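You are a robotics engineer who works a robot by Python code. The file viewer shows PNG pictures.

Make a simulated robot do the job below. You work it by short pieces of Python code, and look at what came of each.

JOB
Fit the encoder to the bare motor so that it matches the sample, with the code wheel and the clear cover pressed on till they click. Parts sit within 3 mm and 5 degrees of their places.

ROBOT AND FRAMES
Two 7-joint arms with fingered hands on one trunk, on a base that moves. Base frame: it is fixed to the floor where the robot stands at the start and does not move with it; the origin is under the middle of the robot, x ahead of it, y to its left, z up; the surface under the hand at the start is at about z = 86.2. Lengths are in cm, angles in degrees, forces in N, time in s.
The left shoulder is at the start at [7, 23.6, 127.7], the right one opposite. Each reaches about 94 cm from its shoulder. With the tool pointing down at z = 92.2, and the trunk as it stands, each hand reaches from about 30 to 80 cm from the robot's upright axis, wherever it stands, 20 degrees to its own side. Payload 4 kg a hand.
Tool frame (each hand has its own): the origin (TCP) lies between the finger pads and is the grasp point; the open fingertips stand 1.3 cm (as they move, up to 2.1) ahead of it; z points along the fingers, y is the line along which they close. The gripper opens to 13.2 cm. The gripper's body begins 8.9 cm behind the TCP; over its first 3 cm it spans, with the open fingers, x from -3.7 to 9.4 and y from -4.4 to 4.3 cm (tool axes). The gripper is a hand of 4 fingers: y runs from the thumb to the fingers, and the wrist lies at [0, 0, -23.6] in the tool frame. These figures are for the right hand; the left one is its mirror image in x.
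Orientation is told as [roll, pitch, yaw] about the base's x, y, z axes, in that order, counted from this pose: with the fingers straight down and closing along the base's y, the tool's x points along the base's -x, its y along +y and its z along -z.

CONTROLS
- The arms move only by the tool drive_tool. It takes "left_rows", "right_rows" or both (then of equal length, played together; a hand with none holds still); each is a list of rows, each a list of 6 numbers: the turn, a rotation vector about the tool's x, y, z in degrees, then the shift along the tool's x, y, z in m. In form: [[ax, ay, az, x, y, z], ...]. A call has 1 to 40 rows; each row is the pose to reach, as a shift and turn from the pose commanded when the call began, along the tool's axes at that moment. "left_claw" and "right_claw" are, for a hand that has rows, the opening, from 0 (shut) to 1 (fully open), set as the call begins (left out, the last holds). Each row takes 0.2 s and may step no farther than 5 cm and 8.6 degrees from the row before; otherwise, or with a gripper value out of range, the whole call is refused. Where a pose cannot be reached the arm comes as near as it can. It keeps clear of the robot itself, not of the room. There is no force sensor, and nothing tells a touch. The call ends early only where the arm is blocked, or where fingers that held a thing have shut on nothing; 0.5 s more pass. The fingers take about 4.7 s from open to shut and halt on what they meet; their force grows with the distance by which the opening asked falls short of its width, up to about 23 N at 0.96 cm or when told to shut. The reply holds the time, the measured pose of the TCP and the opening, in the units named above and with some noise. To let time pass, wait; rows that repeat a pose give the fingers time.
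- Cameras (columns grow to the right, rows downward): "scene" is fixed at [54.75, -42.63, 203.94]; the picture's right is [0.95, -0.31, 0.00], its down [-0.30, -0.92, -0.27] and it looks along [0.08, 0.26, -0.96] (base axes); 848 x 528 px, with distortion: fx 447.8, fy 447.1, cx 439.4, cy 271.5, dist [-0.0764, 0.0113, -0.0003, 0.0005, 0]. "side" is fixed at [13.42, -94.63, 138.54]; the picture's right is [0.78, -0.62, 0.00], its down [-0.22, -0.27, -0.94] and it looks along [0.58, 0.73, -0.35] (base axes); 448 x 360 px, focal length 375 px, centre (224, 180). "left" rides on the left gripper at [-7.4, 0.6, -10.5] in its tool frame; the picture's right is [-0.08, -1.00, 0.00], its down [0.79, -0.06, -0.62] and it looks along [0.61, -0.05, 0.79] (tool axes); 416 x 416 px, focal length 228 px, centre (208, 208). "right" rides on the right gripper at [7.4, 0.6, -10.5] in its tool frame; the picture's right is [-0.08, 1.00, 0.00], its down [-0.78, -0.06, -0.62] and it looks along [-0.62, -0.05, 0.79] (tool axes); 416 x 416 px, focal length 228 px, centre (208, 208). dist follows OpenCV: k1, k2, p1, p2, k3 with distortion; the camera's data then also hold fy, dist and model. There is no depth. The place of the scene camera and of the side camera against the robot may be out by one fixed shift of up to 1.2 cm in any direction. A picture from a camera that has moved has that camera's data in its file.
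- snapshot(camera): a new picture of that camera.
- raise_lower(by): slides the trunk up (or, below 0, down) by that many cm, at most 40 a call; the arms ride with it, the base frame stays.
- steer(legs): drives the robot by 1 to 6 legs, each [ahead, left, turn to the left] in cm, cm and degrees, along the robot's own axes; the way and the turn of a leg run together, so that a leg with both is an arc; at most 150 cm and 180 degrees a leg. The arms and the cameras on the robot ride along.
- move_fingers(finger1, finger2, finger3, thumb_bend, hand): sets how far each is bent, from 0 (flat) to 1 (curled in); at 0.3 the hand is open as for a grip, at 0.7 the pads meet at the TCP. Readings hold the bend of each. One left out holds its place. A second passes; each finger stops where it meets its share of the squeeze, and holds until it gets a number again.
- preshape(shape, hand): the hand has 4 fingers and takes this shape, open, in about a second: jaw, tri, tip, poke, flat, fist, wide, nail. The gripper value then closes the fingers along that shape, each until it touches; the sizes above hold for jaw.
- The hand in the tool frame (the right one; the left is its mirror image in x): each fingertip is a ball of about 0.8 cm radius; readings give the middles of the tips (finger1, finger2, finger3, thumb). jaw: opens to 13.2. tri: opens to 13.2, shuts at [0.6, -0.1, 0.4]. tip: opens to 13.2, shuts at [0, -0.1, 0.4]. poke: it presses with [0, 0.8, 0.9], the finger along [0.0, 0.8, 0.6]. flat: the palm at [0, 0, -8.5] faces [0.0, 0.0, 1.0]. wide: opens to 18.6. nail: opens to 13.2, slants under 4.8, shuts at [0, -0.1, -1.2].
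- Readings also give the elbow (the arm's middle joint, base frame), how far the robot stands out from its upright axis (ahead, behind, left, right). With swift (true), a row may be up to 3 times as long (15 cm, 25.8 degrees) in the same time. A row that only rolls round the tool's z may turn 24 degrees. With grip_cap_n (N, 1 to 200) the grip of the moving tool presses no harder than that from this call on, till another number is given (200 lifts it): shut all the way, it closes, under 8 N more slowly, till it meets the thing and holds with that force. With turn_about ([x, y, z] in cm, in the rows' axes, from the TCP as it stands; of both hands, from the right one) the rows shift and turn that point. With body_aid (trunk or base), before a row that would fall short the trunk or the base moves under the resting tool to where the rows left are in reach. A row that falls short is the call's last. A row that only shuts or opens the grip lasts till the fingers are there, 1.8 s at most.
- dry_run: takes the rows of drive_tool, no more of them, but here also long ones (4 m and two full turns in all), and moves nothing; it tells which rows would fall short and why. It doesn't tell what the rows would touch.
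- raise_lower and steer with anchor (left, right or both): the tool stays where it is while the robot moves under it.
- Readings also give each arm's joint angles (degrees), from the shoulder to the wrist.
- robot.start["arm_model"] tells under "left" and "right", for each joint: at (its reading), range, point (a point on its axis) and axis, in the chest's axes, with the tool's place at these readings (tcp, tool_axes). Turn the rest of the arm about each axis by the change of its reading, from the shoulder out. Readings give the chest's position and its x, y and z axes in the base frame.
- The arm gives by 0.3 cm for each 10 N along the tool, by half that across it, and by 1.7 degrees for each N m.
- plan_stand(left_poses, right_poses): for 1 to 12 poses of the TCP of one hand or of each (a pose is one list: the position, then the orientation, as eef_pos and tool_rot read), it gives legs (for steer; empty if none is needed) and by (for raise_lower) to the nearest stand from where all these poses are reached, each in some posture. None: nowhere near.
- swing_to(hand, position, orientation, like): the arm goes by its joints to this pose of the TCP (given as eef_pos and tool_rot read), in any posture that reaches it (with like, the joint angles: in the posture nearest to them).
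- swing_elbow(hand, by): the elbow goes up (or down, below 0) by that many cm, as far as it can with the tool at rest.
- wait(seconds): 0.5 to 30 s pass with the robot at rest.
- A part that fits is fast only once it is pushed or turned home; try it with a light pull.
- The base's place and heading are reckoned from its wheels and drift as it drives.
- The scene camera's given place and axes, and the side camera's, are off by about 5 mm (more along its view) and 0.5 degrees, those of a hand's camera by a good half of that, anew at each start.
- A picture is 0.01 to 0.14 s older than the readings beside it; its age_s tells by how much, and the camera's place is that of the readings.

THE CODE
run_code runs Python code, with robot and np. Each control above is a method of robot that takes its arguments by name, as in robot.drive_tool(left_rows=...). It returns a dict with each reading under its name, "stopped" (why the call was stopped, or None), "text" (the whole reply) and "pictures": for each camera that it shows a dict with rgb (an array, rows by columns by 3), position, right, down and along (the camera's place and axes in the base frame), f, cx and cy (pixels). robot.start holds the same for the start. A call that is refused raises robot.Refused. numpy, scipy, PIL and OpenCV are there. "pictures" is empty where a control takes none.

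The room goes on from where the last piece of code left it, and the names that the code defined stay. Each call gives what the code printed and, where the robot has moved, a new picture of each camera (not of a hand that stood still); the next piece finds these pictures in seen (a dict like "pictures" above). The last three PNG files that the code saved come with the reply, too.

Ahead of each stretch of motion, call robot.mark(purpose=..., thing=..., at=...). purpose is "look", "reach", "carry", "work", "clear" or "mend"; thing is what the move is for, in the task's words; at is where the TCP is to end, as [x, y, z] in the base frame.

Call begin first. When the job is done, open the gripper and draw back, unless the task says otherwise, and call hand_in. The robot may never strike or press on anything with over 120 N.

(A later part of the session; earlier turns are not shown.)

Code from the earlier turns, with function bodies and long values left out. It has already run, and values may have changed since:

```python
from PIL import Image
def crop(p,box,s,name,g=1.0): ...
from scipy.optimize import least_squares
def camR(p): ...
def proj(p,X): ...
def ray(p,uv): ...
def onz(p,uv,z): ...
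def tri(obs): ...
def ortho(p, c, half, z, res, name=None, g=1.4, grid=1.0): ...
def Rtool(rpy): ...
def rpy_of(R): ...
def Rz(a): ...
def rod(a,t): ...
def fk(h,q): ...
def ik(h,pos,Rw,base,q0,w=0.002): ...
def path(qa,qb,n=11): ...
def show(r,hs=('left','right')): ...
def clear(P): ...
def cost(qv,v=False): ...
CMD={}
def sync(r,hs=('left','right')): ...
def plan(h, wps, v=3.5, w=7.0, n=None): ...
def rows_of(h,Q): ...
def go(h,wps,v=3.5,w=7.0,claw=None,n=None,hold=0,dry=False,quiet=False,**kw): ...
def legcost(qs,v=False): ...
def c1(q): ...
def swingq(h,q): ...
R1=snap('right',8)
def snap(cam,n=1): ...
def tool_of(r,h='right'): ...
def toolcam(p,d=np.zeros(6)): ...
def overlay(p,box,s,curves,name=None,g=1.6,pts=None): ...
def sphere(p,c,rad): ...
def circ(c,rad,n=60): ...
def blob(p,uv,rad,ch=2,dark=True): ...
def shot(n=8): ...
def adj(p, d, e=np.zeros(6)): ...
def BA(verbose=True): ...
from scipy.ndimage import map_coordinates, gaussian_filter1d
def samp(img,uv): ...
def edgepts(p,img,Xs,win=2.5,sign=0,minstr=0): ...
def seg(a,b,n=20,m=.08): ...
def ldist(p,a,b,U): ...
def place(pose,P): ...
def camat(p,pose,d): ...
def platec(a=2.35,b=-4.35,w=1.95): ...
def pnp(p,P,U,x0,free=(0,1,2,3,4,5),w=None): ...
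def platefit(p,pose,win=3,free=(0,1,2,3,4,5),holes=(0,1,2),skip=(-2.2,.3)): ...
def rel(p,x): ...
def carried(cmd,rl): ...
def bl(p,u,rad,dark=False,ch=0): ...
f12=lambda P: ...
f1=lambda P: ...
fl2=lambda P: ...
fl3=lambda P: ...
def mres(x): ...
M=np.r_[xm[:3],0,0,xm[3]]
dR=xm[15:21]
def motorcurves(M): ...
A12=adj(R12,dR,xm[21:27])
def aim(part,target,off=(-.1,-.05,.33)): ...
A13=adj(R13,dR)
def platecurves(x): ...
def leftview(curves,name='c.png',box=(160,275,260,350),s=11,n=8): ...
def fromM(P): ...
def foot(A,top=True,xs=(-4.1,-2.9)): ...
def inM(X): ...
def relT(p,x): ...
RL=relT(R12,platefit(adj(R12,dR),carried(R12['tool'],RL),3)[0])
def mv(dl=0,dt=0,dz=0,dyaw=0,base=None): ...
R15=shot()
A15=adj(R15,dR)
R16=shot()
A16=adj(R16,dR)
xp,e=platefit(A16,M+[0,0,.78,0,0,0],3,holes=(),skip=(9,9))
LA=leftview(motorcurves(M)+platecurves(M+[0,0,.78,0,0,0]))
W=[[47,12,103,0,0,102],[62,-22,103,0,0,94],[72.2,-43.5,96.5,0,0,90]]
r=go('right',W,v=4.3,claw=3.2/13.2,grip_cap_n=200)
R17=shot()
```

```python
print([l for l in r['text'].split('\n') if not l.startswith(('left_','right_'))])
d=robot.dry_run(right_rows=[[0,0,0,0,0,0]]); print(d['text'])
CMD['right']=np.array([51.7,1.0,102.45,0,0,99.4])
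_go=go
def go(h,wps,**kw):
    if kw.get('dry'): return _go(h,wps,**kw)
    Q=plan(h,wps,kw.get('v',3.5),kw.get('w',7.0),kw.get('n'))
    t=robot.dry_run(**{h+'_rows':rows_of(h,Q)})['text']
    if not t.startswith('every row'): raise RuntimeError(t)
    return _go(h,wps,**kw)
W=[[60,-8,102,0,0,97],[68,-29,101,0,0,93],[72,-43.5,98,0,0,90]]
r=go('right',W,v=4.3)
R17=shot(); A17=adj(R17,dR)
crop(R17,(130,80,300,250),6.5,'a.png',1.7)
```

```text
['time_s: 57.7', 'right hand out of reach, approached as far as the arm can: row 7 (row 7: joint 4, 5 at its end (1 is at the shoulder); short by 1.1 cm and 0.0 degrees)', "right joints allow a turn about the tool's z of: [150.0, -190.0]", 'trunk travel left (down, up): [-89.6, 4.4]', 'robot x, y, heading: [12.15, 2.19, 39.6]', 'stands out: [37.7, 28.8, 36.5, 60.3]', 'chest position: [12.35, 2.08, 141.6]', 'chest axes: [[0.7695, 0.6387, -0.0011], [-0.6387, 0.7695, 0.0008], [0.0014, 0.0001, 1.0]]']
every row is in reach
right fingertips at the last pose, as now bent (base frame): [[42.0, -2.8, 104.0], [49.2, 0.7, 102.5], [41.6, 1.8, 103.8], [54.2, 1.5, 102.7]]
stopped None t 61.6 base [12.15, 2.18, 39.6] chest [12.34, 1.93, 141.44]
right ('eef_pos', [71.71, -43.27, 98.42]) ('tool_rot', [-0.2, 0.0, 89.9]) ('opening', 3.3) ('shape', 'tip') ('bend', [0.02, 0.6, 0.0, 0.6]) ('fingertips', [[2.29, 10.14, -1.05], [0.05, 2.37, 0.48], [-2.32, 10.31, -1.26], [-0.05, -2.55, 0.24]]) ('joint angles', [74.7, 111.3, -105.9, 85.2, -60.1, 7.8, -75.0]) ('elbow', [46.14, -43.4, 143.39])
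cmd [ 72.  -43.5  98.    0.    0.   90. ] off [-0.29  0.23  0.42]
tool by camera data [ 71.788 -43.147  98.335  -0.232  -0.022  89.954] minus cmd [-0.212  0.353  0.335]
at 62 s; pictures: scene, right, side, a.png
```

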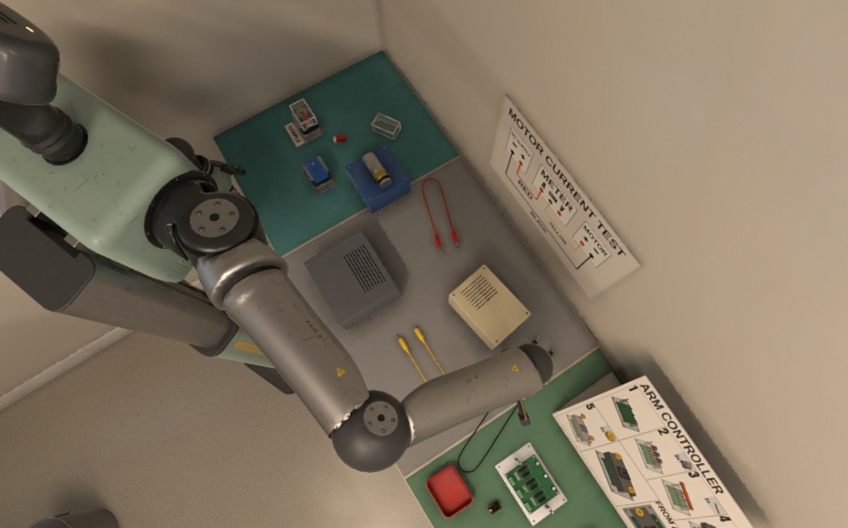

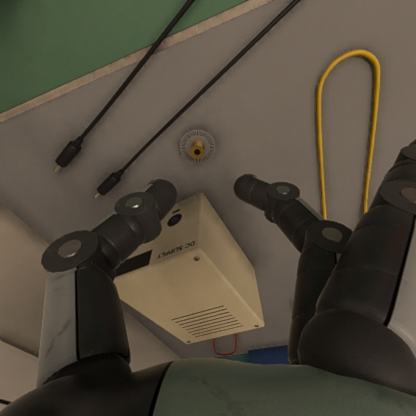

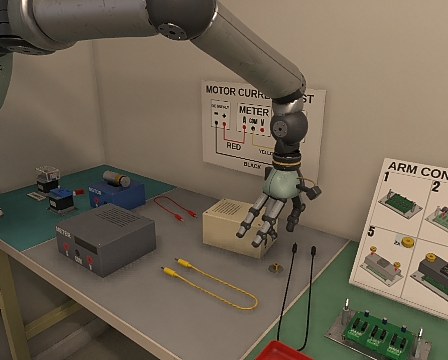

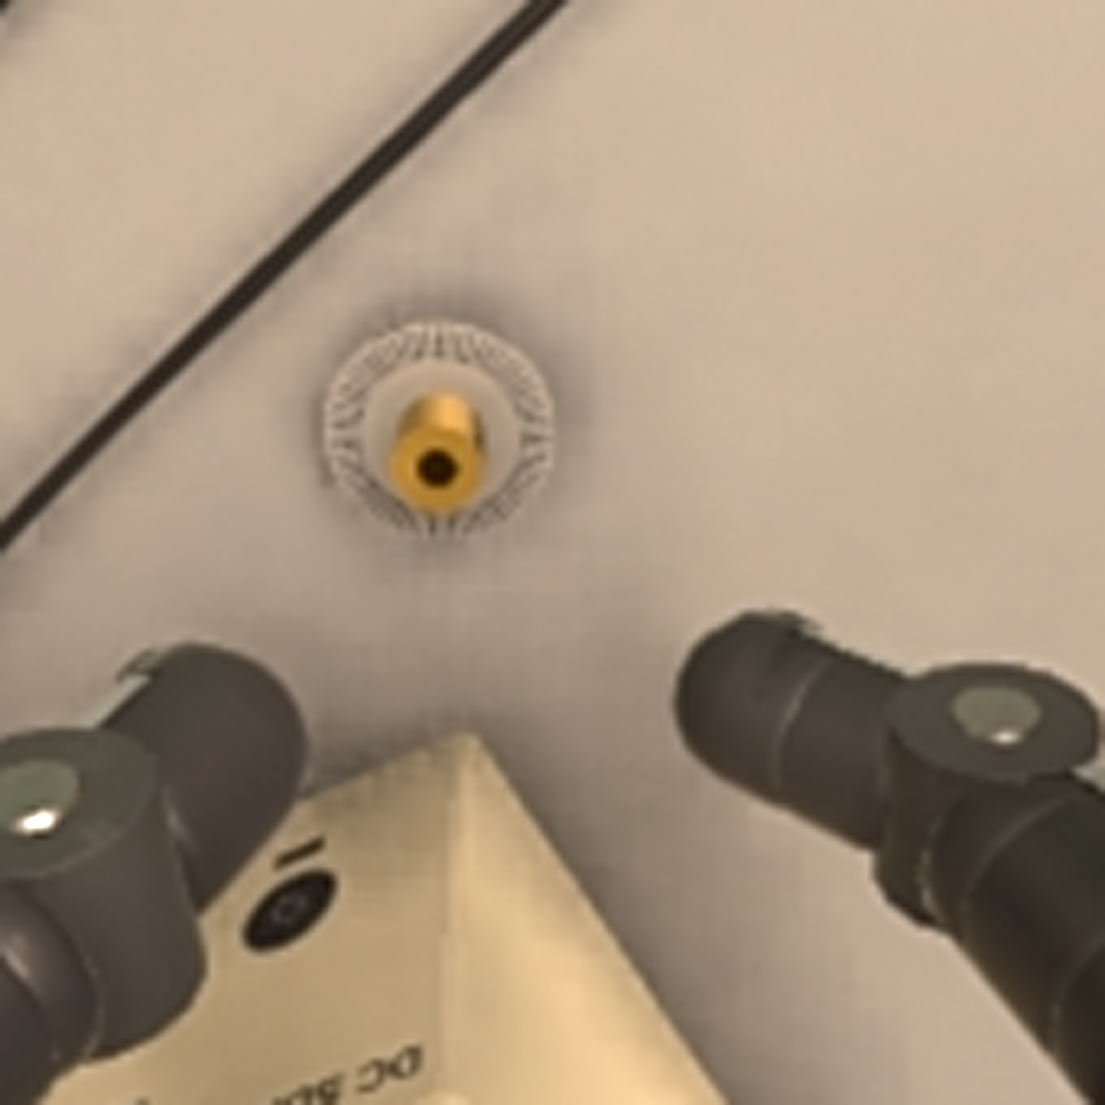

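```python
print(onz(A17,(130+437/6.5,80+468/6.5),88.15),onz(A17,(130+441/6.5,80+433/6.5),86.85),'corner',onz(A17,(130+472/6.5,80+730/6.5),86.35))
print([onz(A17,(130+x/6.5,80+y/6.5),86.85) for x,y in[(323,440),(556,425),(437,322),(445,537)]])
wc=onz(A17,(130+437/6.5,80+468/6.5),88.15)
r=go('right',[[wc[0]+.2,wc[1]-.28,91.3,.2,0,90]],v=2.2,claw=2.6/13.2)
R18=shot(); A18=adj(R18,dR)
crop(R18,(150,120,270,230),9,'a.png',1.9)
D=snap('side',6); crop(D,(245,225,315,290),15,'c.png',1.6)
```

```text
[ 72.928 -41.12   88.15 ] [ 72.917 -41.102  86.85 ] corner [ 73.006 -35.117  86.35 ]
[array([ 74.772, -41.132,  86.85 ]), array([ 71.12 , -41.091,  86.85 ]), array([ 72.79 , -42.837,  86.85 ]), array([ 73.044, -39.313,  86.85 ])]
stopped None t 63.0 base [12.15, 2.18, 39.6] chest [12.37, 1.95, 141.44]
right ('eef_pos', [72.97, -41.39, 91.66]) ('tool_rot', [0.0, -0.1, 90.0]) ('opening', 2.62) ('shape', 'tip') ('bend', [0.04, 0.62, 0.02, 0.62]) ('fingertips', [[2.3, 9.96, -0.86], [0.02, 2.08, 0.52], [-2.31, 10.23, -1.28], [0.01, -2.33, 0.37]]) ('joint angles', [73.7, 102.2, -117.7, 80.3, -47.1, 10.1, -69.2]) ('elbow', [50.71, -41.19, 141.34])
cmd [ 73.128 -41.4    91.3     0.2     0.     90.   ] off [-0.158  0.01   0.36 ]
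tool by camera data [ 72.959 -41.332  91.706  -0.061  -0.043  90.013] minus cmd [-0.169  0.068  0.406]
at 63 s; pictures: scene, right, side, a.png, c.png
```

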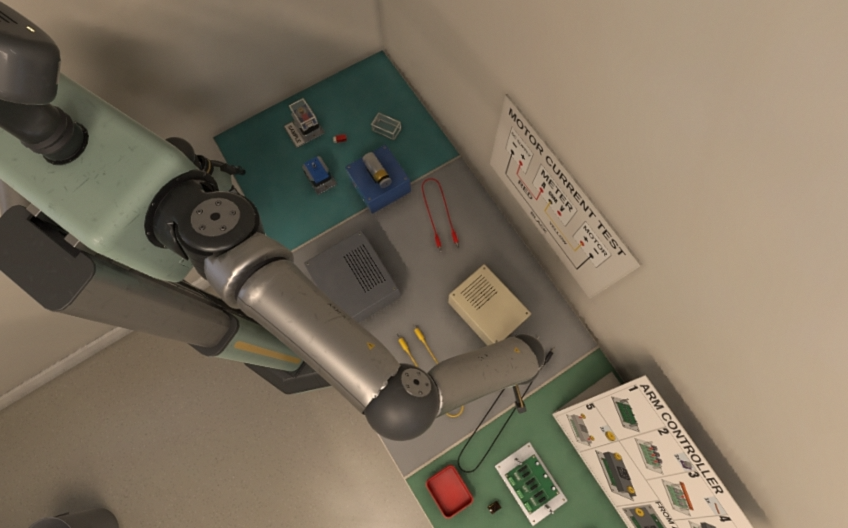

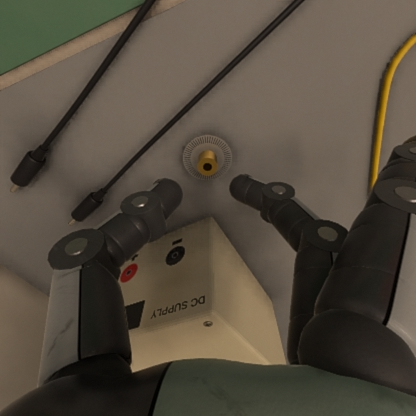

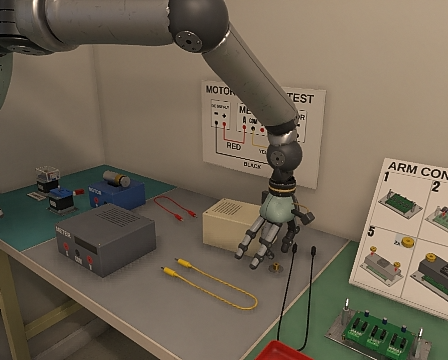

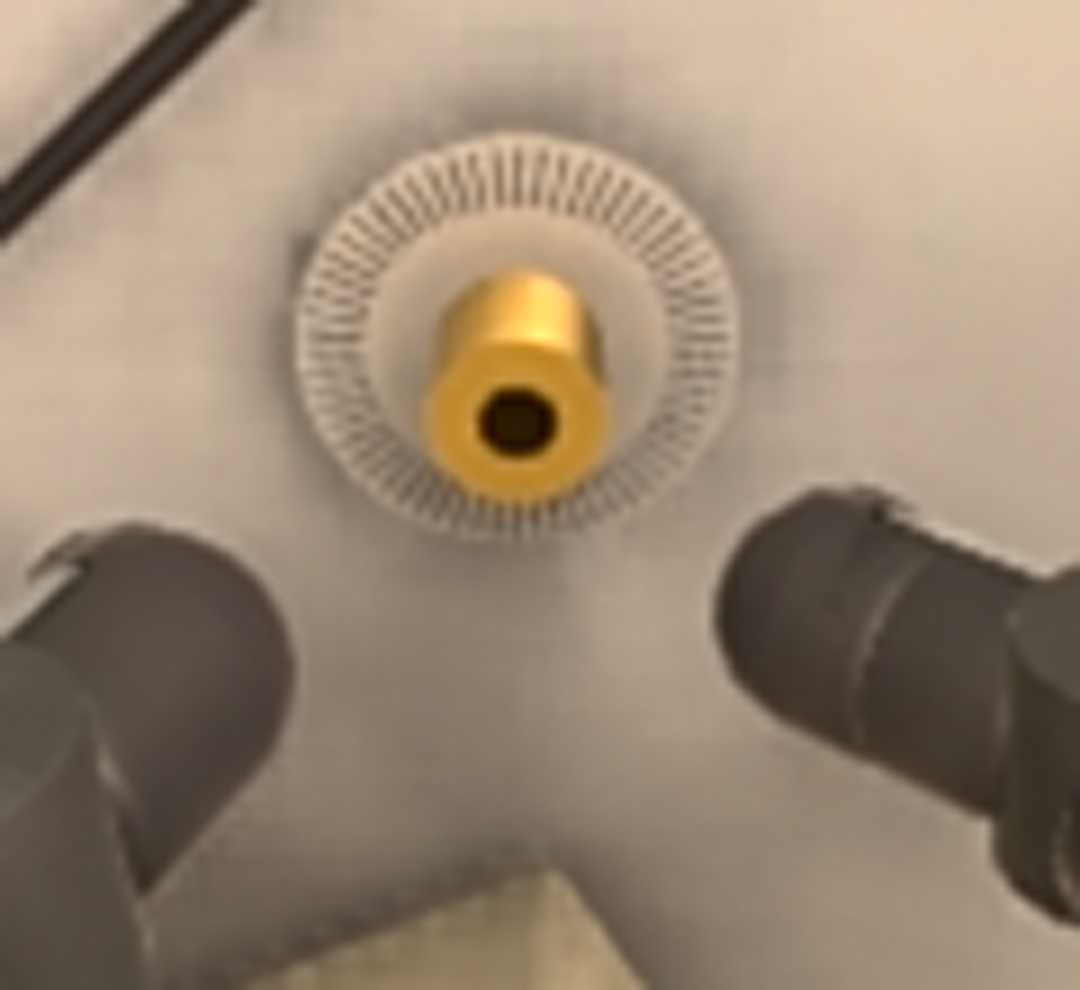

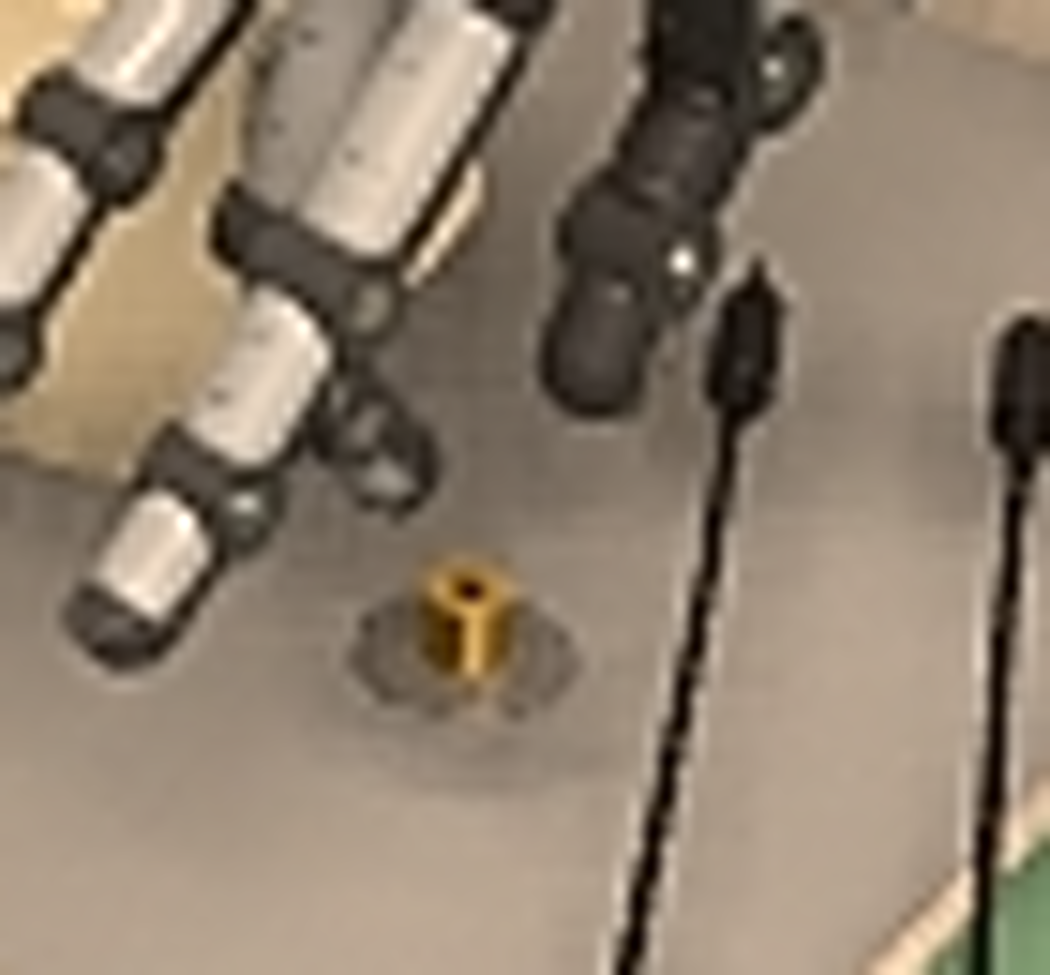

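```python
OFF=np.array([-.2,.15,.38,-.21,-.04,0])
def smooth(p): return camat(p,p['cmd']+OFF,dR)
def circfit(A,img,c,rad,win=2,sign=0,arc=None,it=3,n=120):
    c=np.array(c,float)
    for k in range(it):
        X=circ(c,rad,n); U=edgepts(A,img,X,win if k==0 else 1.3,sign)
        Q=np.array([onz(A,u,c[2]) for u in U])[:,:2]
        if arc is not None:
            d=c[:2]-A['position'][:2]; an=np.degrees(np.arctan2(Q[:,1]-c[1],Q[:,0]-c[0])-np.arctan2(d[1],d[0])); an=np.abs((an+180)%360-180)
            keep=np.any([(an>=a)&(an<=b) for a,b in arc],0); Q=Q[keep]; U=U[keep]
        s=least_squares(lambda x:np.linalg.norm(Q-x[:2],axis=1)-x[2],np.r_[c[:2],rad],loss='soft_l1',f_scale=.015); c[:2]=s.x[:2]; rad=s.x[2]
    return np.r_[c,rad,np.median(np.abs(s.fun))],U
ims=[]
for p,box in((R17,(168,118,228,178)),(R18,(178,128,238,188))):
    A=smooth(p); F=A['F']; u=blob(A,proj(A,wc),6.5,0); c=onz(A,u,88.15)
    d,U1=circfit(A,F.mean(2),[c[0],c[1],86.85],1.83,1.5,arc=[(50,180)])
    h,U2=circfit(A,F[...,0]-F[...,2],c,.72,2,arc=[(0,100)])
    b,U3=circfit(A,F[...,0],c,.3,2)
    print('disc',d,'hub',h,'bore',b)
    ims.append(overlay(A,box,10,[],None,1.8,np.vstack([U1,U2,U3])))
Image.fromarray(np.hstack(ims)).save('a.png')
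```

```text
disc [ 72.953 -41.23   86.85    1.816   0.011] hub [ 72.942 -41.264  88.15    0.674   0.006] bore [ 72.938 -41.285  88.15    0.286   0.003]
disc [ 72.882 -41.04   86.85    1.817   0.004] hub [ 72.881 -41.102  88.15    0.679   0.002] bore [ 72.88  -41.113  88.15    0.296   0.002]
at 63 s; pictures: a.png
```

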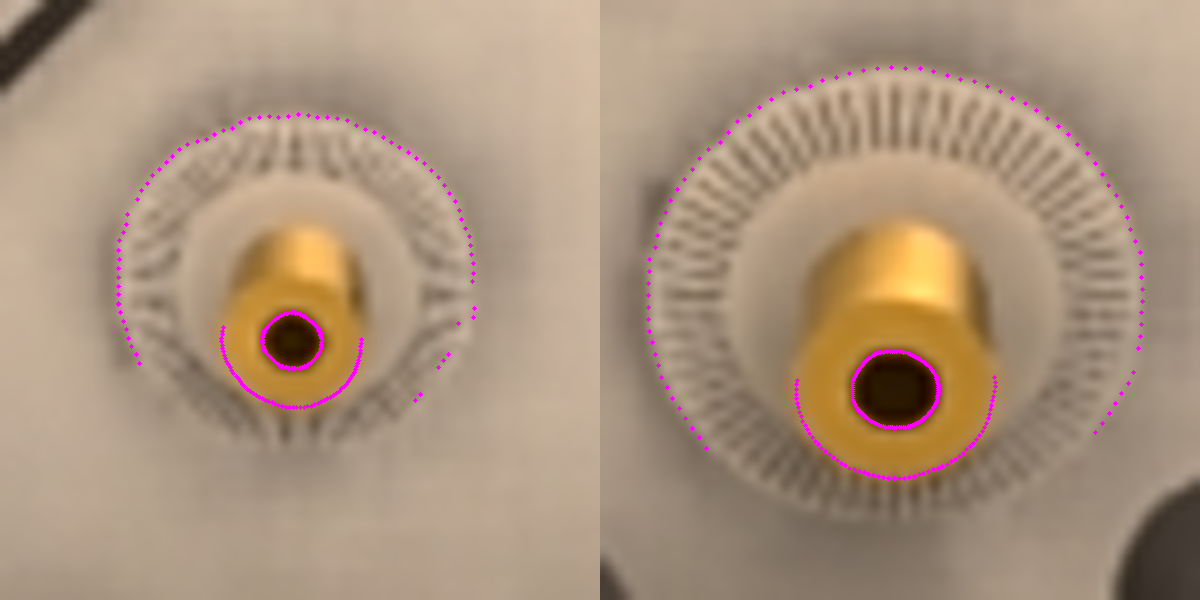

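```python
r=go('right',[[73.02,-41.27,87.95,.2,0,90]],v=1.2)
R19=shot(); A=smooth(R19); F=A['F']
u=blob(A,proj(A,[72.88,-41.11,88.15]),8.5,0); c=onz(A,u,88.15)
d,U1=circfit(A,F.mean(2),[c[0],c[1],86.95],1.8,2,arc=[(115,180)])
h,U2=circfit(A,F[...,0]-F[...,2],c,.69,2,arc=[(0,100)])
b,U3=circfit(A,F[...,0],c,.3,2)
print('disc',d,'hub',h,'bore',b)
T=R19['cmd']+OFF; tips=np.array(r['right_fingertips'])[[1,3]]*[0,1,1]@Rtool(T[3:]).T+T[:3]; print(tips)
overlay(A,(140,135,275,245),8,[sphere(A,tips[0],.8),sphere(A,tips[1],.9),circ(d[:3],d[3])],'a.png',2,np.vstack([U1,U2,U3]))
D=snap('side',6); crop(D,(245,225,315,290),15,'c.png',1.6)
```

```text
stopped None t 64.2 base [12.15, 2.19, 39.6] chest [12.39, 1.96, 141.44]
right ('eef_pos', [72.86, -41.15, 88.41]) ('tool_rot', [0.0, -0.1, 90.0]) ('opening', 2.6) ('shape', 'tip') ('bend', [0.04, 0.62, 0.02, 0.62]) ('fingertips', [[2.3, 9.96, -0.86], [-0.02, 2.09, 0.62], [-2.31, 10.27, -1.32], [0.01, -2.33, 0.37]]) ('joint angles', [71.7, 97.6, -123.8, 77.4, -39.0, 12.3, -65.5]) ('elbow', [52.74, -40.07, 140.5])
cmd [ 73.02 -41.27  87.95   0.2    0.    90.  ] off [-0.16  0.12  0.46]
tool by camera data [ 73.    -41.185  88.328  -0.062  -0.137  90.013] minus cmd [-0.02   0.085  0.378]
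disc [ 72.771 -41.209  86.95    1.765   0.005] hub [ 72.775 -41.216  88.15    0.68    0.003] bore [ 72.772 -41.223  88.15    0.293   0.002]
[[ 70.73 -41.12  87.71]
 [ 75.15 -41.12  87.96]]
at 64 s; pictures: scene, right, side, a.png, c.png
```

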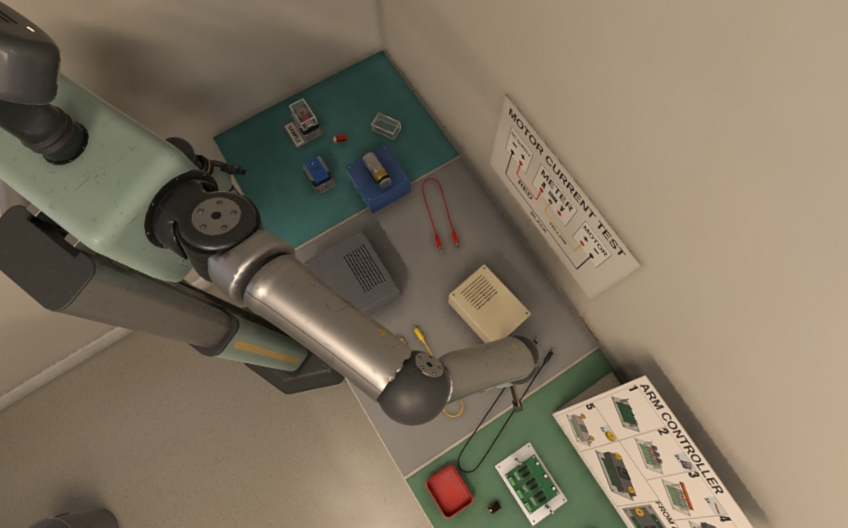

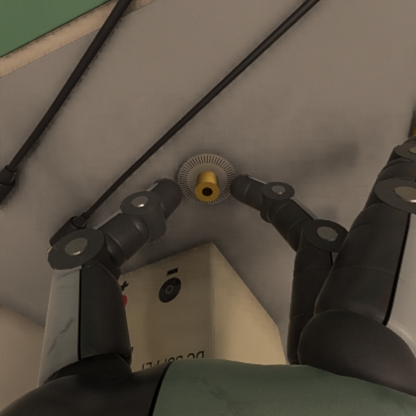

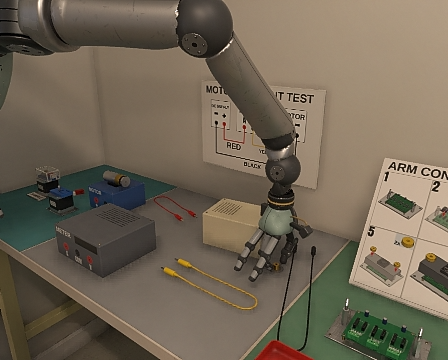

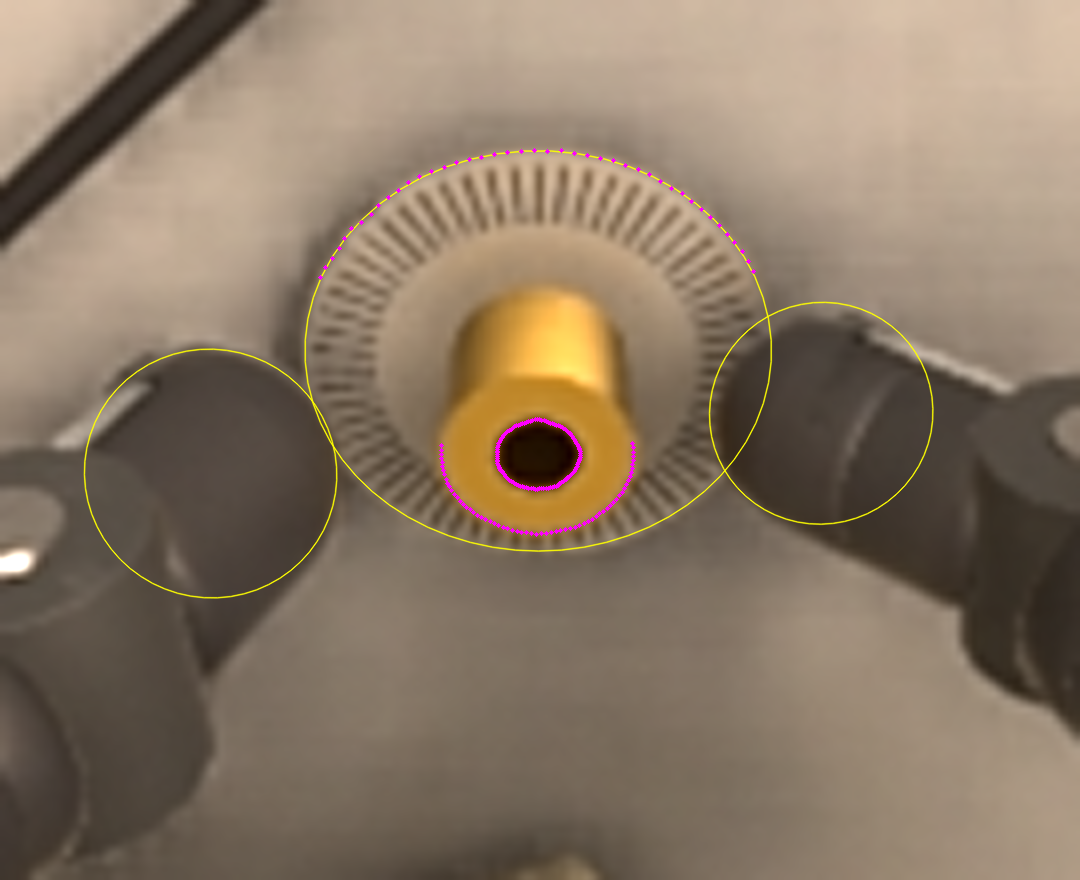

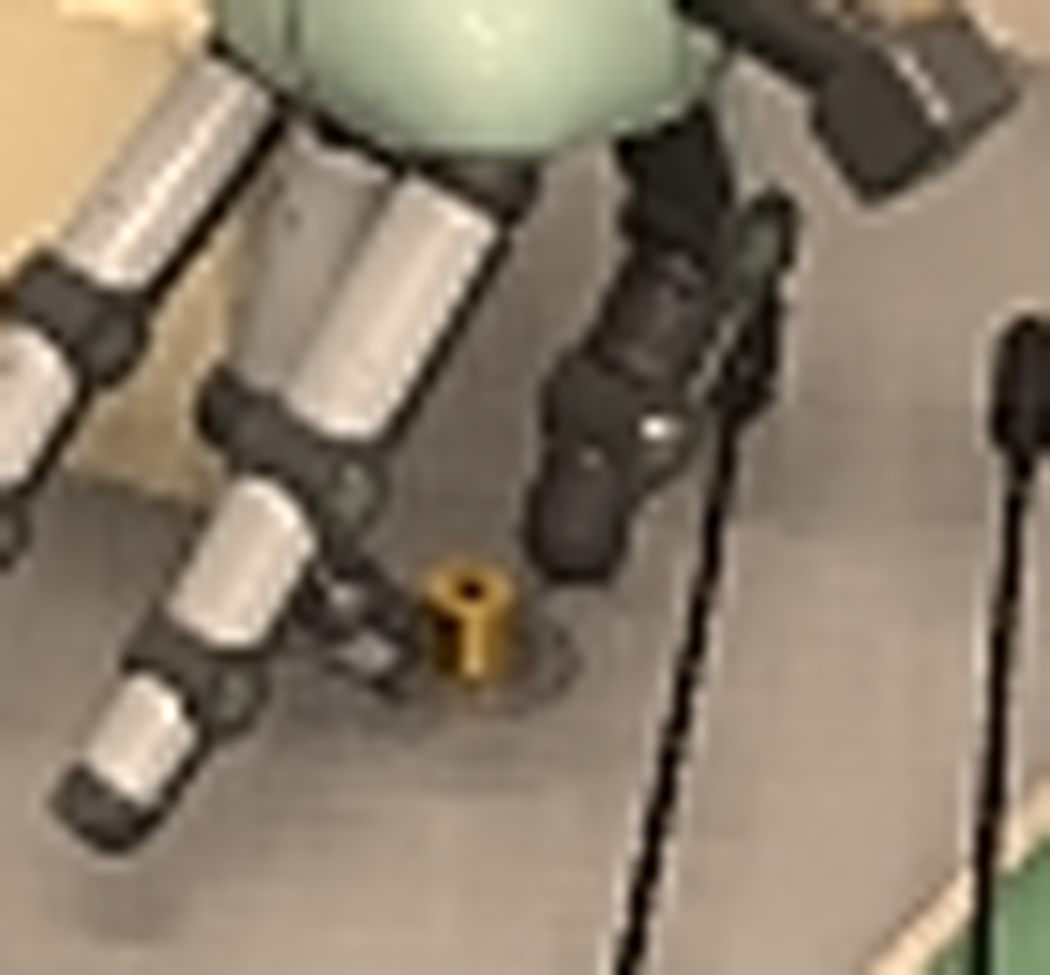

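```python
o=[(adj(R1,dR),(325+863/11,35+822/11)),(A12,(185+482/14,245+782/14)),(A13,blob(A13,(174,341),3.5,0)),(A16,blob(A16,(178,317),3.5,0))]
SH,e=tri(o); print(SH,e,inM(SH))
def ringprof(A,c,z):
    rr=np.arange(.9,2.1,.01); an=np.radians(np.r_[np.arange(-175,-5,.5)]); 
    P=np.stack([c[0]+rr[:,None]*np.cos(an),c[1]+rr[:,None]*np.sin(an),z+0*rr[:,None]*an],-1)
    pr=samp(A['F'].mean(2),proj(A,P)).mean(1); g=gaussian_filter1d(pr,3,order=1); return rr[20+np.argmin(g[20:55])],rr[75+np.argmin(g[75:])]
for p in(R17,R18,R19):
    A=smooth(p); u=blob(A,proj(A,[72.88,-41.15,88.15]),6.5 if p is not R19 else 8.5,0); c=onz(A,u,88.1); print(c,ringprof(A,c,86.9))
```

```text
[42.652 43.717 94.945] [array([-0.787,  0.571]), array([ 0.115, -1.294]), array([-0.928, -0.3  ]), array([1.395, 1.912])] [17.043 -5.017  2.761]
[ 72.939 -41.261  88.1  ] (np.float64(1.2300000000000004), np.float64(1.8000000000000007))
[ 72.881 -41.089  88.1  ] (np.float64(1.2400000000000002), np.float64(1.790000000000001))
[ 72.775 -41.192  88.1  ] (np.float64(1.2100000000000004), np.float64(1.7600000000000007))
at 64 s; pictures: none, as the robot has not moved
```

```python
r=go('right',[[72.93,-41.28,87.75,.2,0,90]],claw=0,grip_cap_n=6,hold=5)
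R20=shot()
def wheelfit(p,A,c,name='a.png',box=(140,135,275,245)):
    F=A['F']; u=blob(A,proj(A,c),8.5,0); c=onz(A,u,c[2])
    d,U1=circfit(A,F.mean(2),[c[0],c[1],c[2]-1.2],1.8,2,arc=[(115,180)])
    h,U2=circfit(A,F[...,0]-F[...,2],c,.69,2,arc=[(0,75)])
    b,U3=circfit(A,F[...,0],c,.3,2)
    print('disc',d,'hub',h,'bore',b,'px',u)
    overlay(A,box,8,[circ(d[:3],d[3])],name,2,np.vstack([U1,U2,U3])); return U1,U2,U3
_=wheelfit(R20,smooth(R20),[72.78,-41.1,87.95])
```

```text
stopped None t 65.9 base [12.15, 2.18, 39.6] chest [12.37, 1.96, 141.44]
right ('eef_pos', [72.8, -41.08, 88.24]) ('tool_rot', [-0.1, -0.1, 90.0]) ('opening', 1.01) ('shape', 'tip') ('bend', [0.13, 0.68, 0.11, 0.66]) ('fingertips', [[2.32, 9.22, -0.32], [0.03, 1.18, 0.48], [-2.29, 9.4, -0.52], [-0.04, -1.52, 0.23]]) ('joint angles', [71.5, 97.6, -124.1, 77.6, -38.5, 12.2, -65.2]) ('elbow', [52.74, -40.07, 140.5])
cmd [ 72.93 -41.28  87.75   0.2    0.    90.  ] off [-0.13  0.2   0.49]
tool by camera data [ 72.794 -41.075  88.298   0.012  -0.141  89.951] minus cmd [-0.136  0.205  0.548]
disc [ 72.91  -41.269  86.75    1.668   0.011] hub [ 72.885 -41.092  87.95    0.671   0.005] bore [ 72.879 -41.124  87.95    0.301   0.003] px [203.534 193.701]
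at 66 s; pictures: scene, right, side, a.png
```

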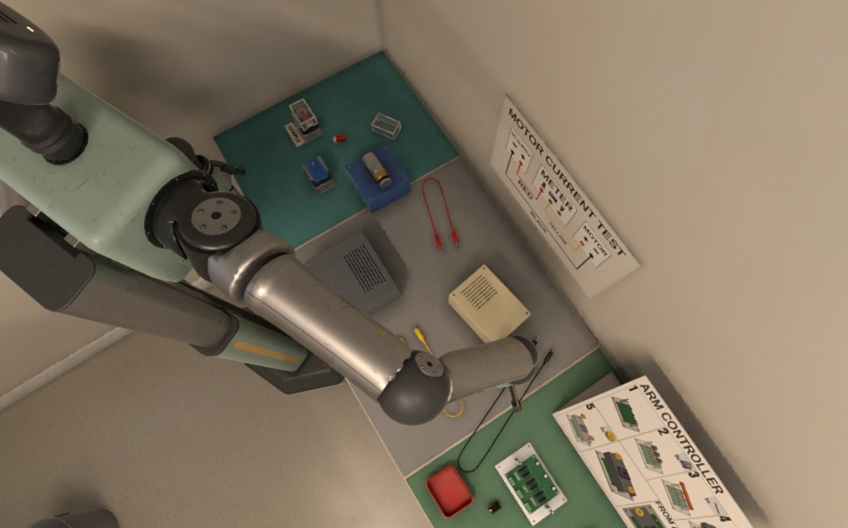

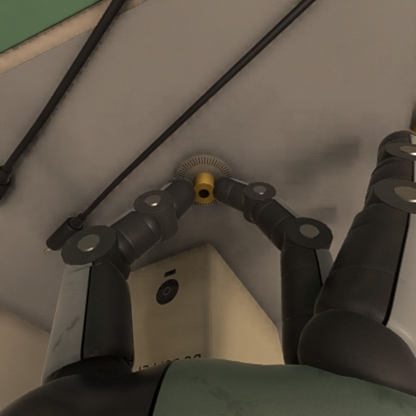

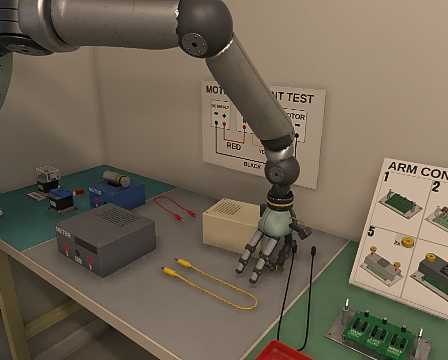

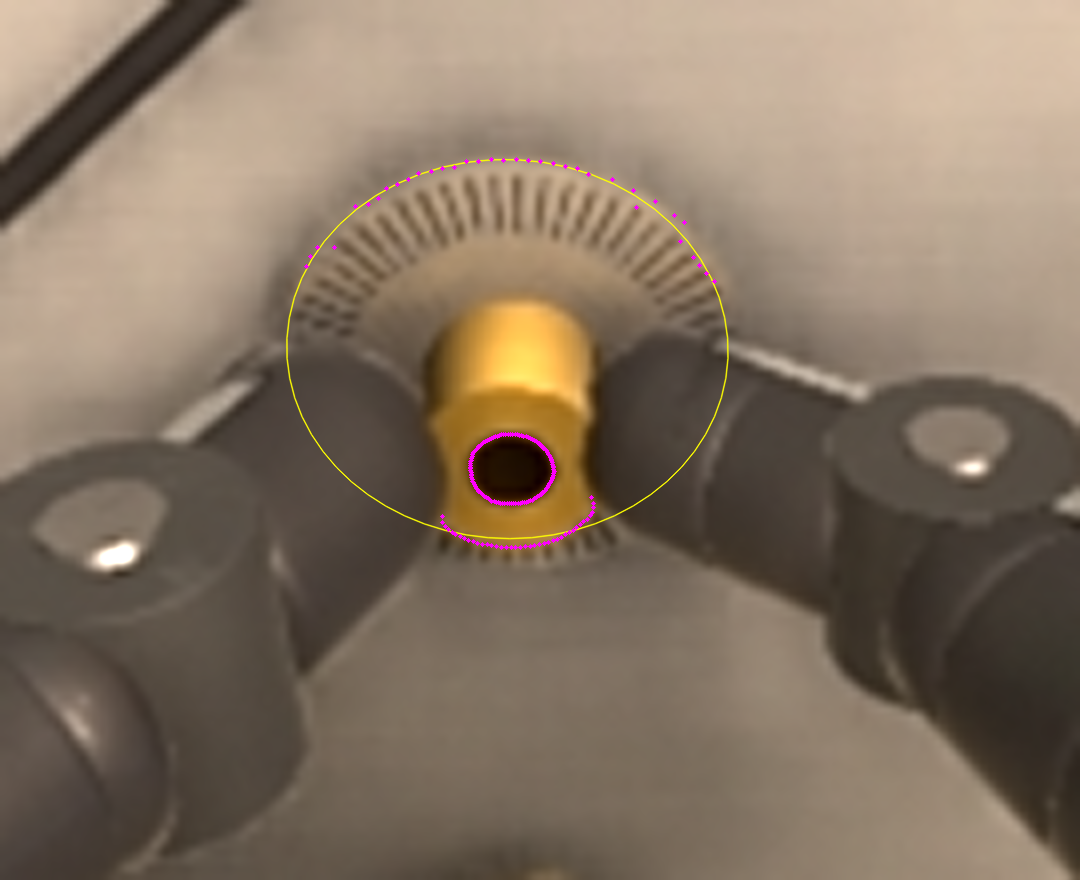

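```python
robot.mark(purpose='carry',thing='code wheel',at=[42.3,26.0,95.2])
r=go('right',[[72.93,-41.4,91,.2,0,90]],v=1.2,claw=0,grip_cap_n=10)
R21=shot()
_=wheelfit(R21,smooth(R21),[72.88,-41.22,91.2])
```

```text
stopped None t 67.4 base [12.15, 2.19, 39.6] chest [12.37, 1.95, 141.44]
right ('eef_pos', [72.77, -41.32, 91.5]) ('tool_rot', [-0.1, -0.1, 90.0]) ('opening', 0.94) ('shape', 'tip') ('bend', [0.25, 0.69, 0.27, 0.66]) ('fingertips', [[2.26, 7.9, 0.4], [0.03, 1.18, 0.48], [-2.26, 7.7, 0.39], [-0.04, -1.52, 0.23]]) ('joint angles', [71.8, 102.2, -116.9, 80.8, -46.0, 10.3, -68.5]) ('elbow', [50.98, -41.36, 141.75])
cmd [ 72.93 -41.4   91.     0.2    0.    90.  ] off [-0.16  0.08  0.5 ]
tool by camera data [ 72.757 -41.18   91.597  -0.049  -0.051  90.091] minus cmd [-0.173  0.22   0.597]
disc [ 72.918 -41.047  90.      1.88    0.015] hub [ 72.896 -41.218  91.2     0.67    0.01 ] bore [ 72.895 -41.249  91.2     0.303   0.004] px [202.114 193.739]
at 67 s; pictures: scene, right, side, a.png
```

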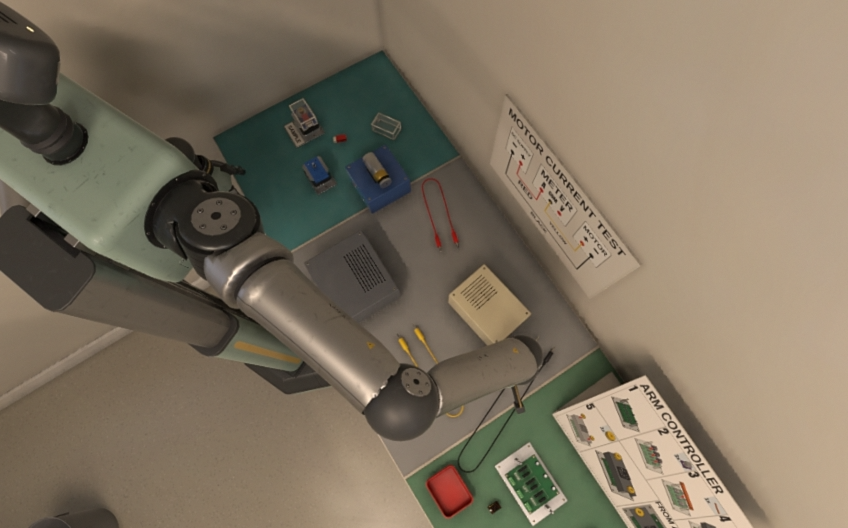

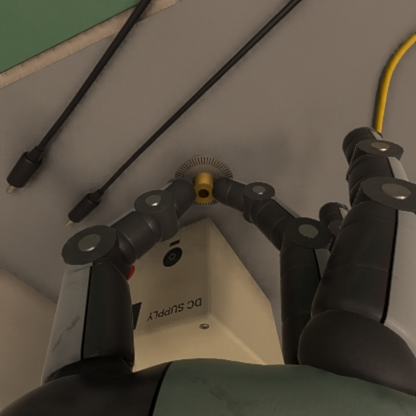

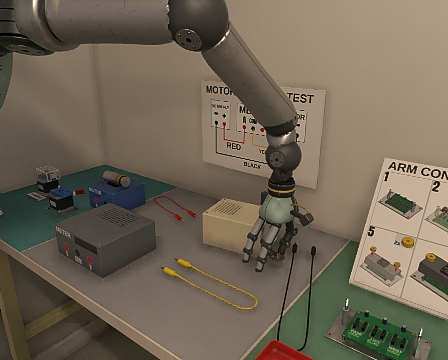

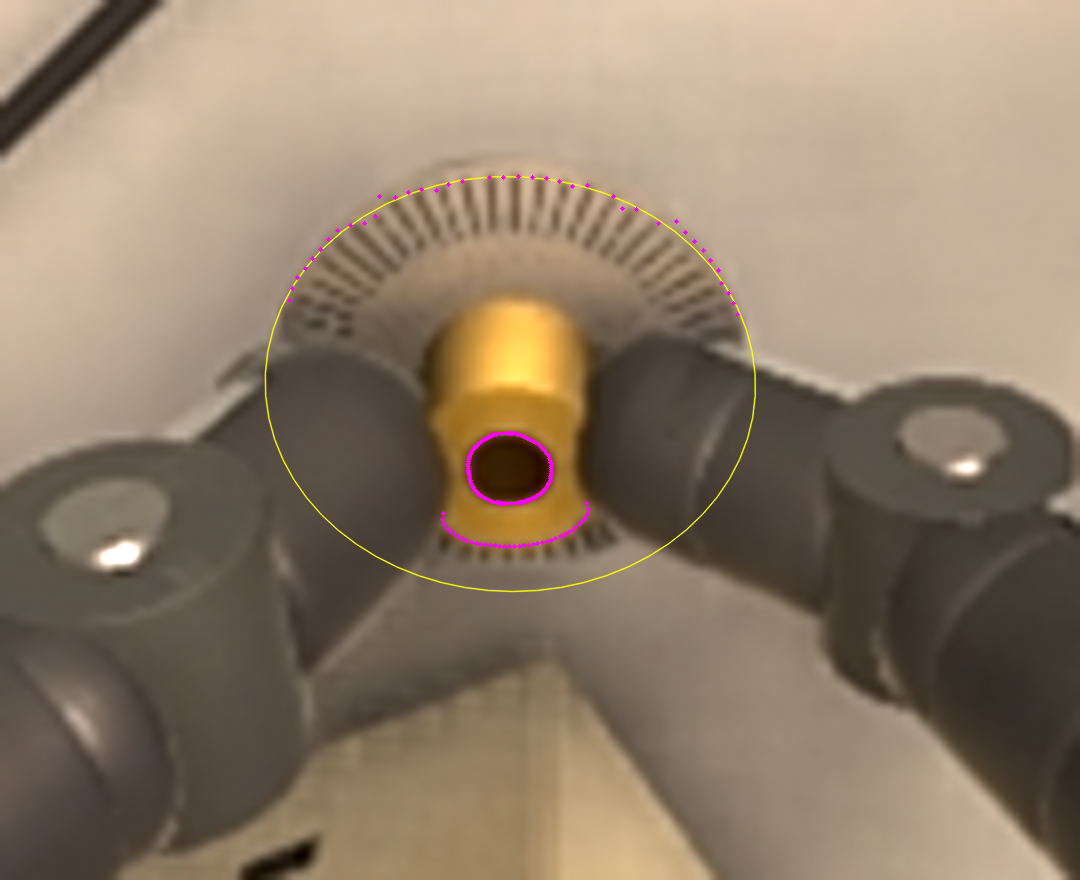

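```python
HUB=np.array([-.015,-.165,.18])
t=np.r_[M[:2],0]-Rtool([0,0,130])@HUB-[-.1,.05,0]; t[2]=98.0
W=[[71.5,-41,98.5,0,0,90],[68,-28,101.5,0,0,95],[61,-6,102.5,0,0,108],[49,15,102,0,0,123],[t[0],t[1],t[2],.2,.1,130]]
r=go('right',W,v=4)
R22=shot(); A22=adj(R22,dR)
overlay(A22,(140,100,280,240),8,motorcurves(M)+platecurves(M+[0,0,.82,0,0,0]),'a.png',1.9)
LA=leftview(motorcurves(M),box=(160,285,260,370),s=10)
```

```text
stopped None t 73.4 base [12.15, 2.19, 39.6] chest [12.17, 2.23, 141.67]
right ('eef_pos', [42.05, 25.68, 98.78]) ('tool_rot', [0.2, 0.0, 129.9]) ('opening', 0.82) ('shape', 'tip') ('bend', [0.27, 0.68, 0.27, 0.67]) ('fingertips', [[2.29, 7.86, 0.35], [0.03, 1.18, 0.48], [-2.26, 7.7, 0.39], [-0.02, -1.46, 0.32]]) ('joint angles', [89.8, 10.5, -112.0, 111.2, -69.4, -7.8, 9.1]) ('elbow', [61.11, 7.78, 140.55])
cmd [ 42.16  25.79  98.     0.2    0.1  130.  ] off [-0.11 -0.11  0.78]
tool by camera data [ 42.053  25.675  98.644   0.152   0.112 129.846] minus cmd [-0.107 -0.115  0.644]
at 73 s; pictures: scene, right, side, a.png, c.png
```

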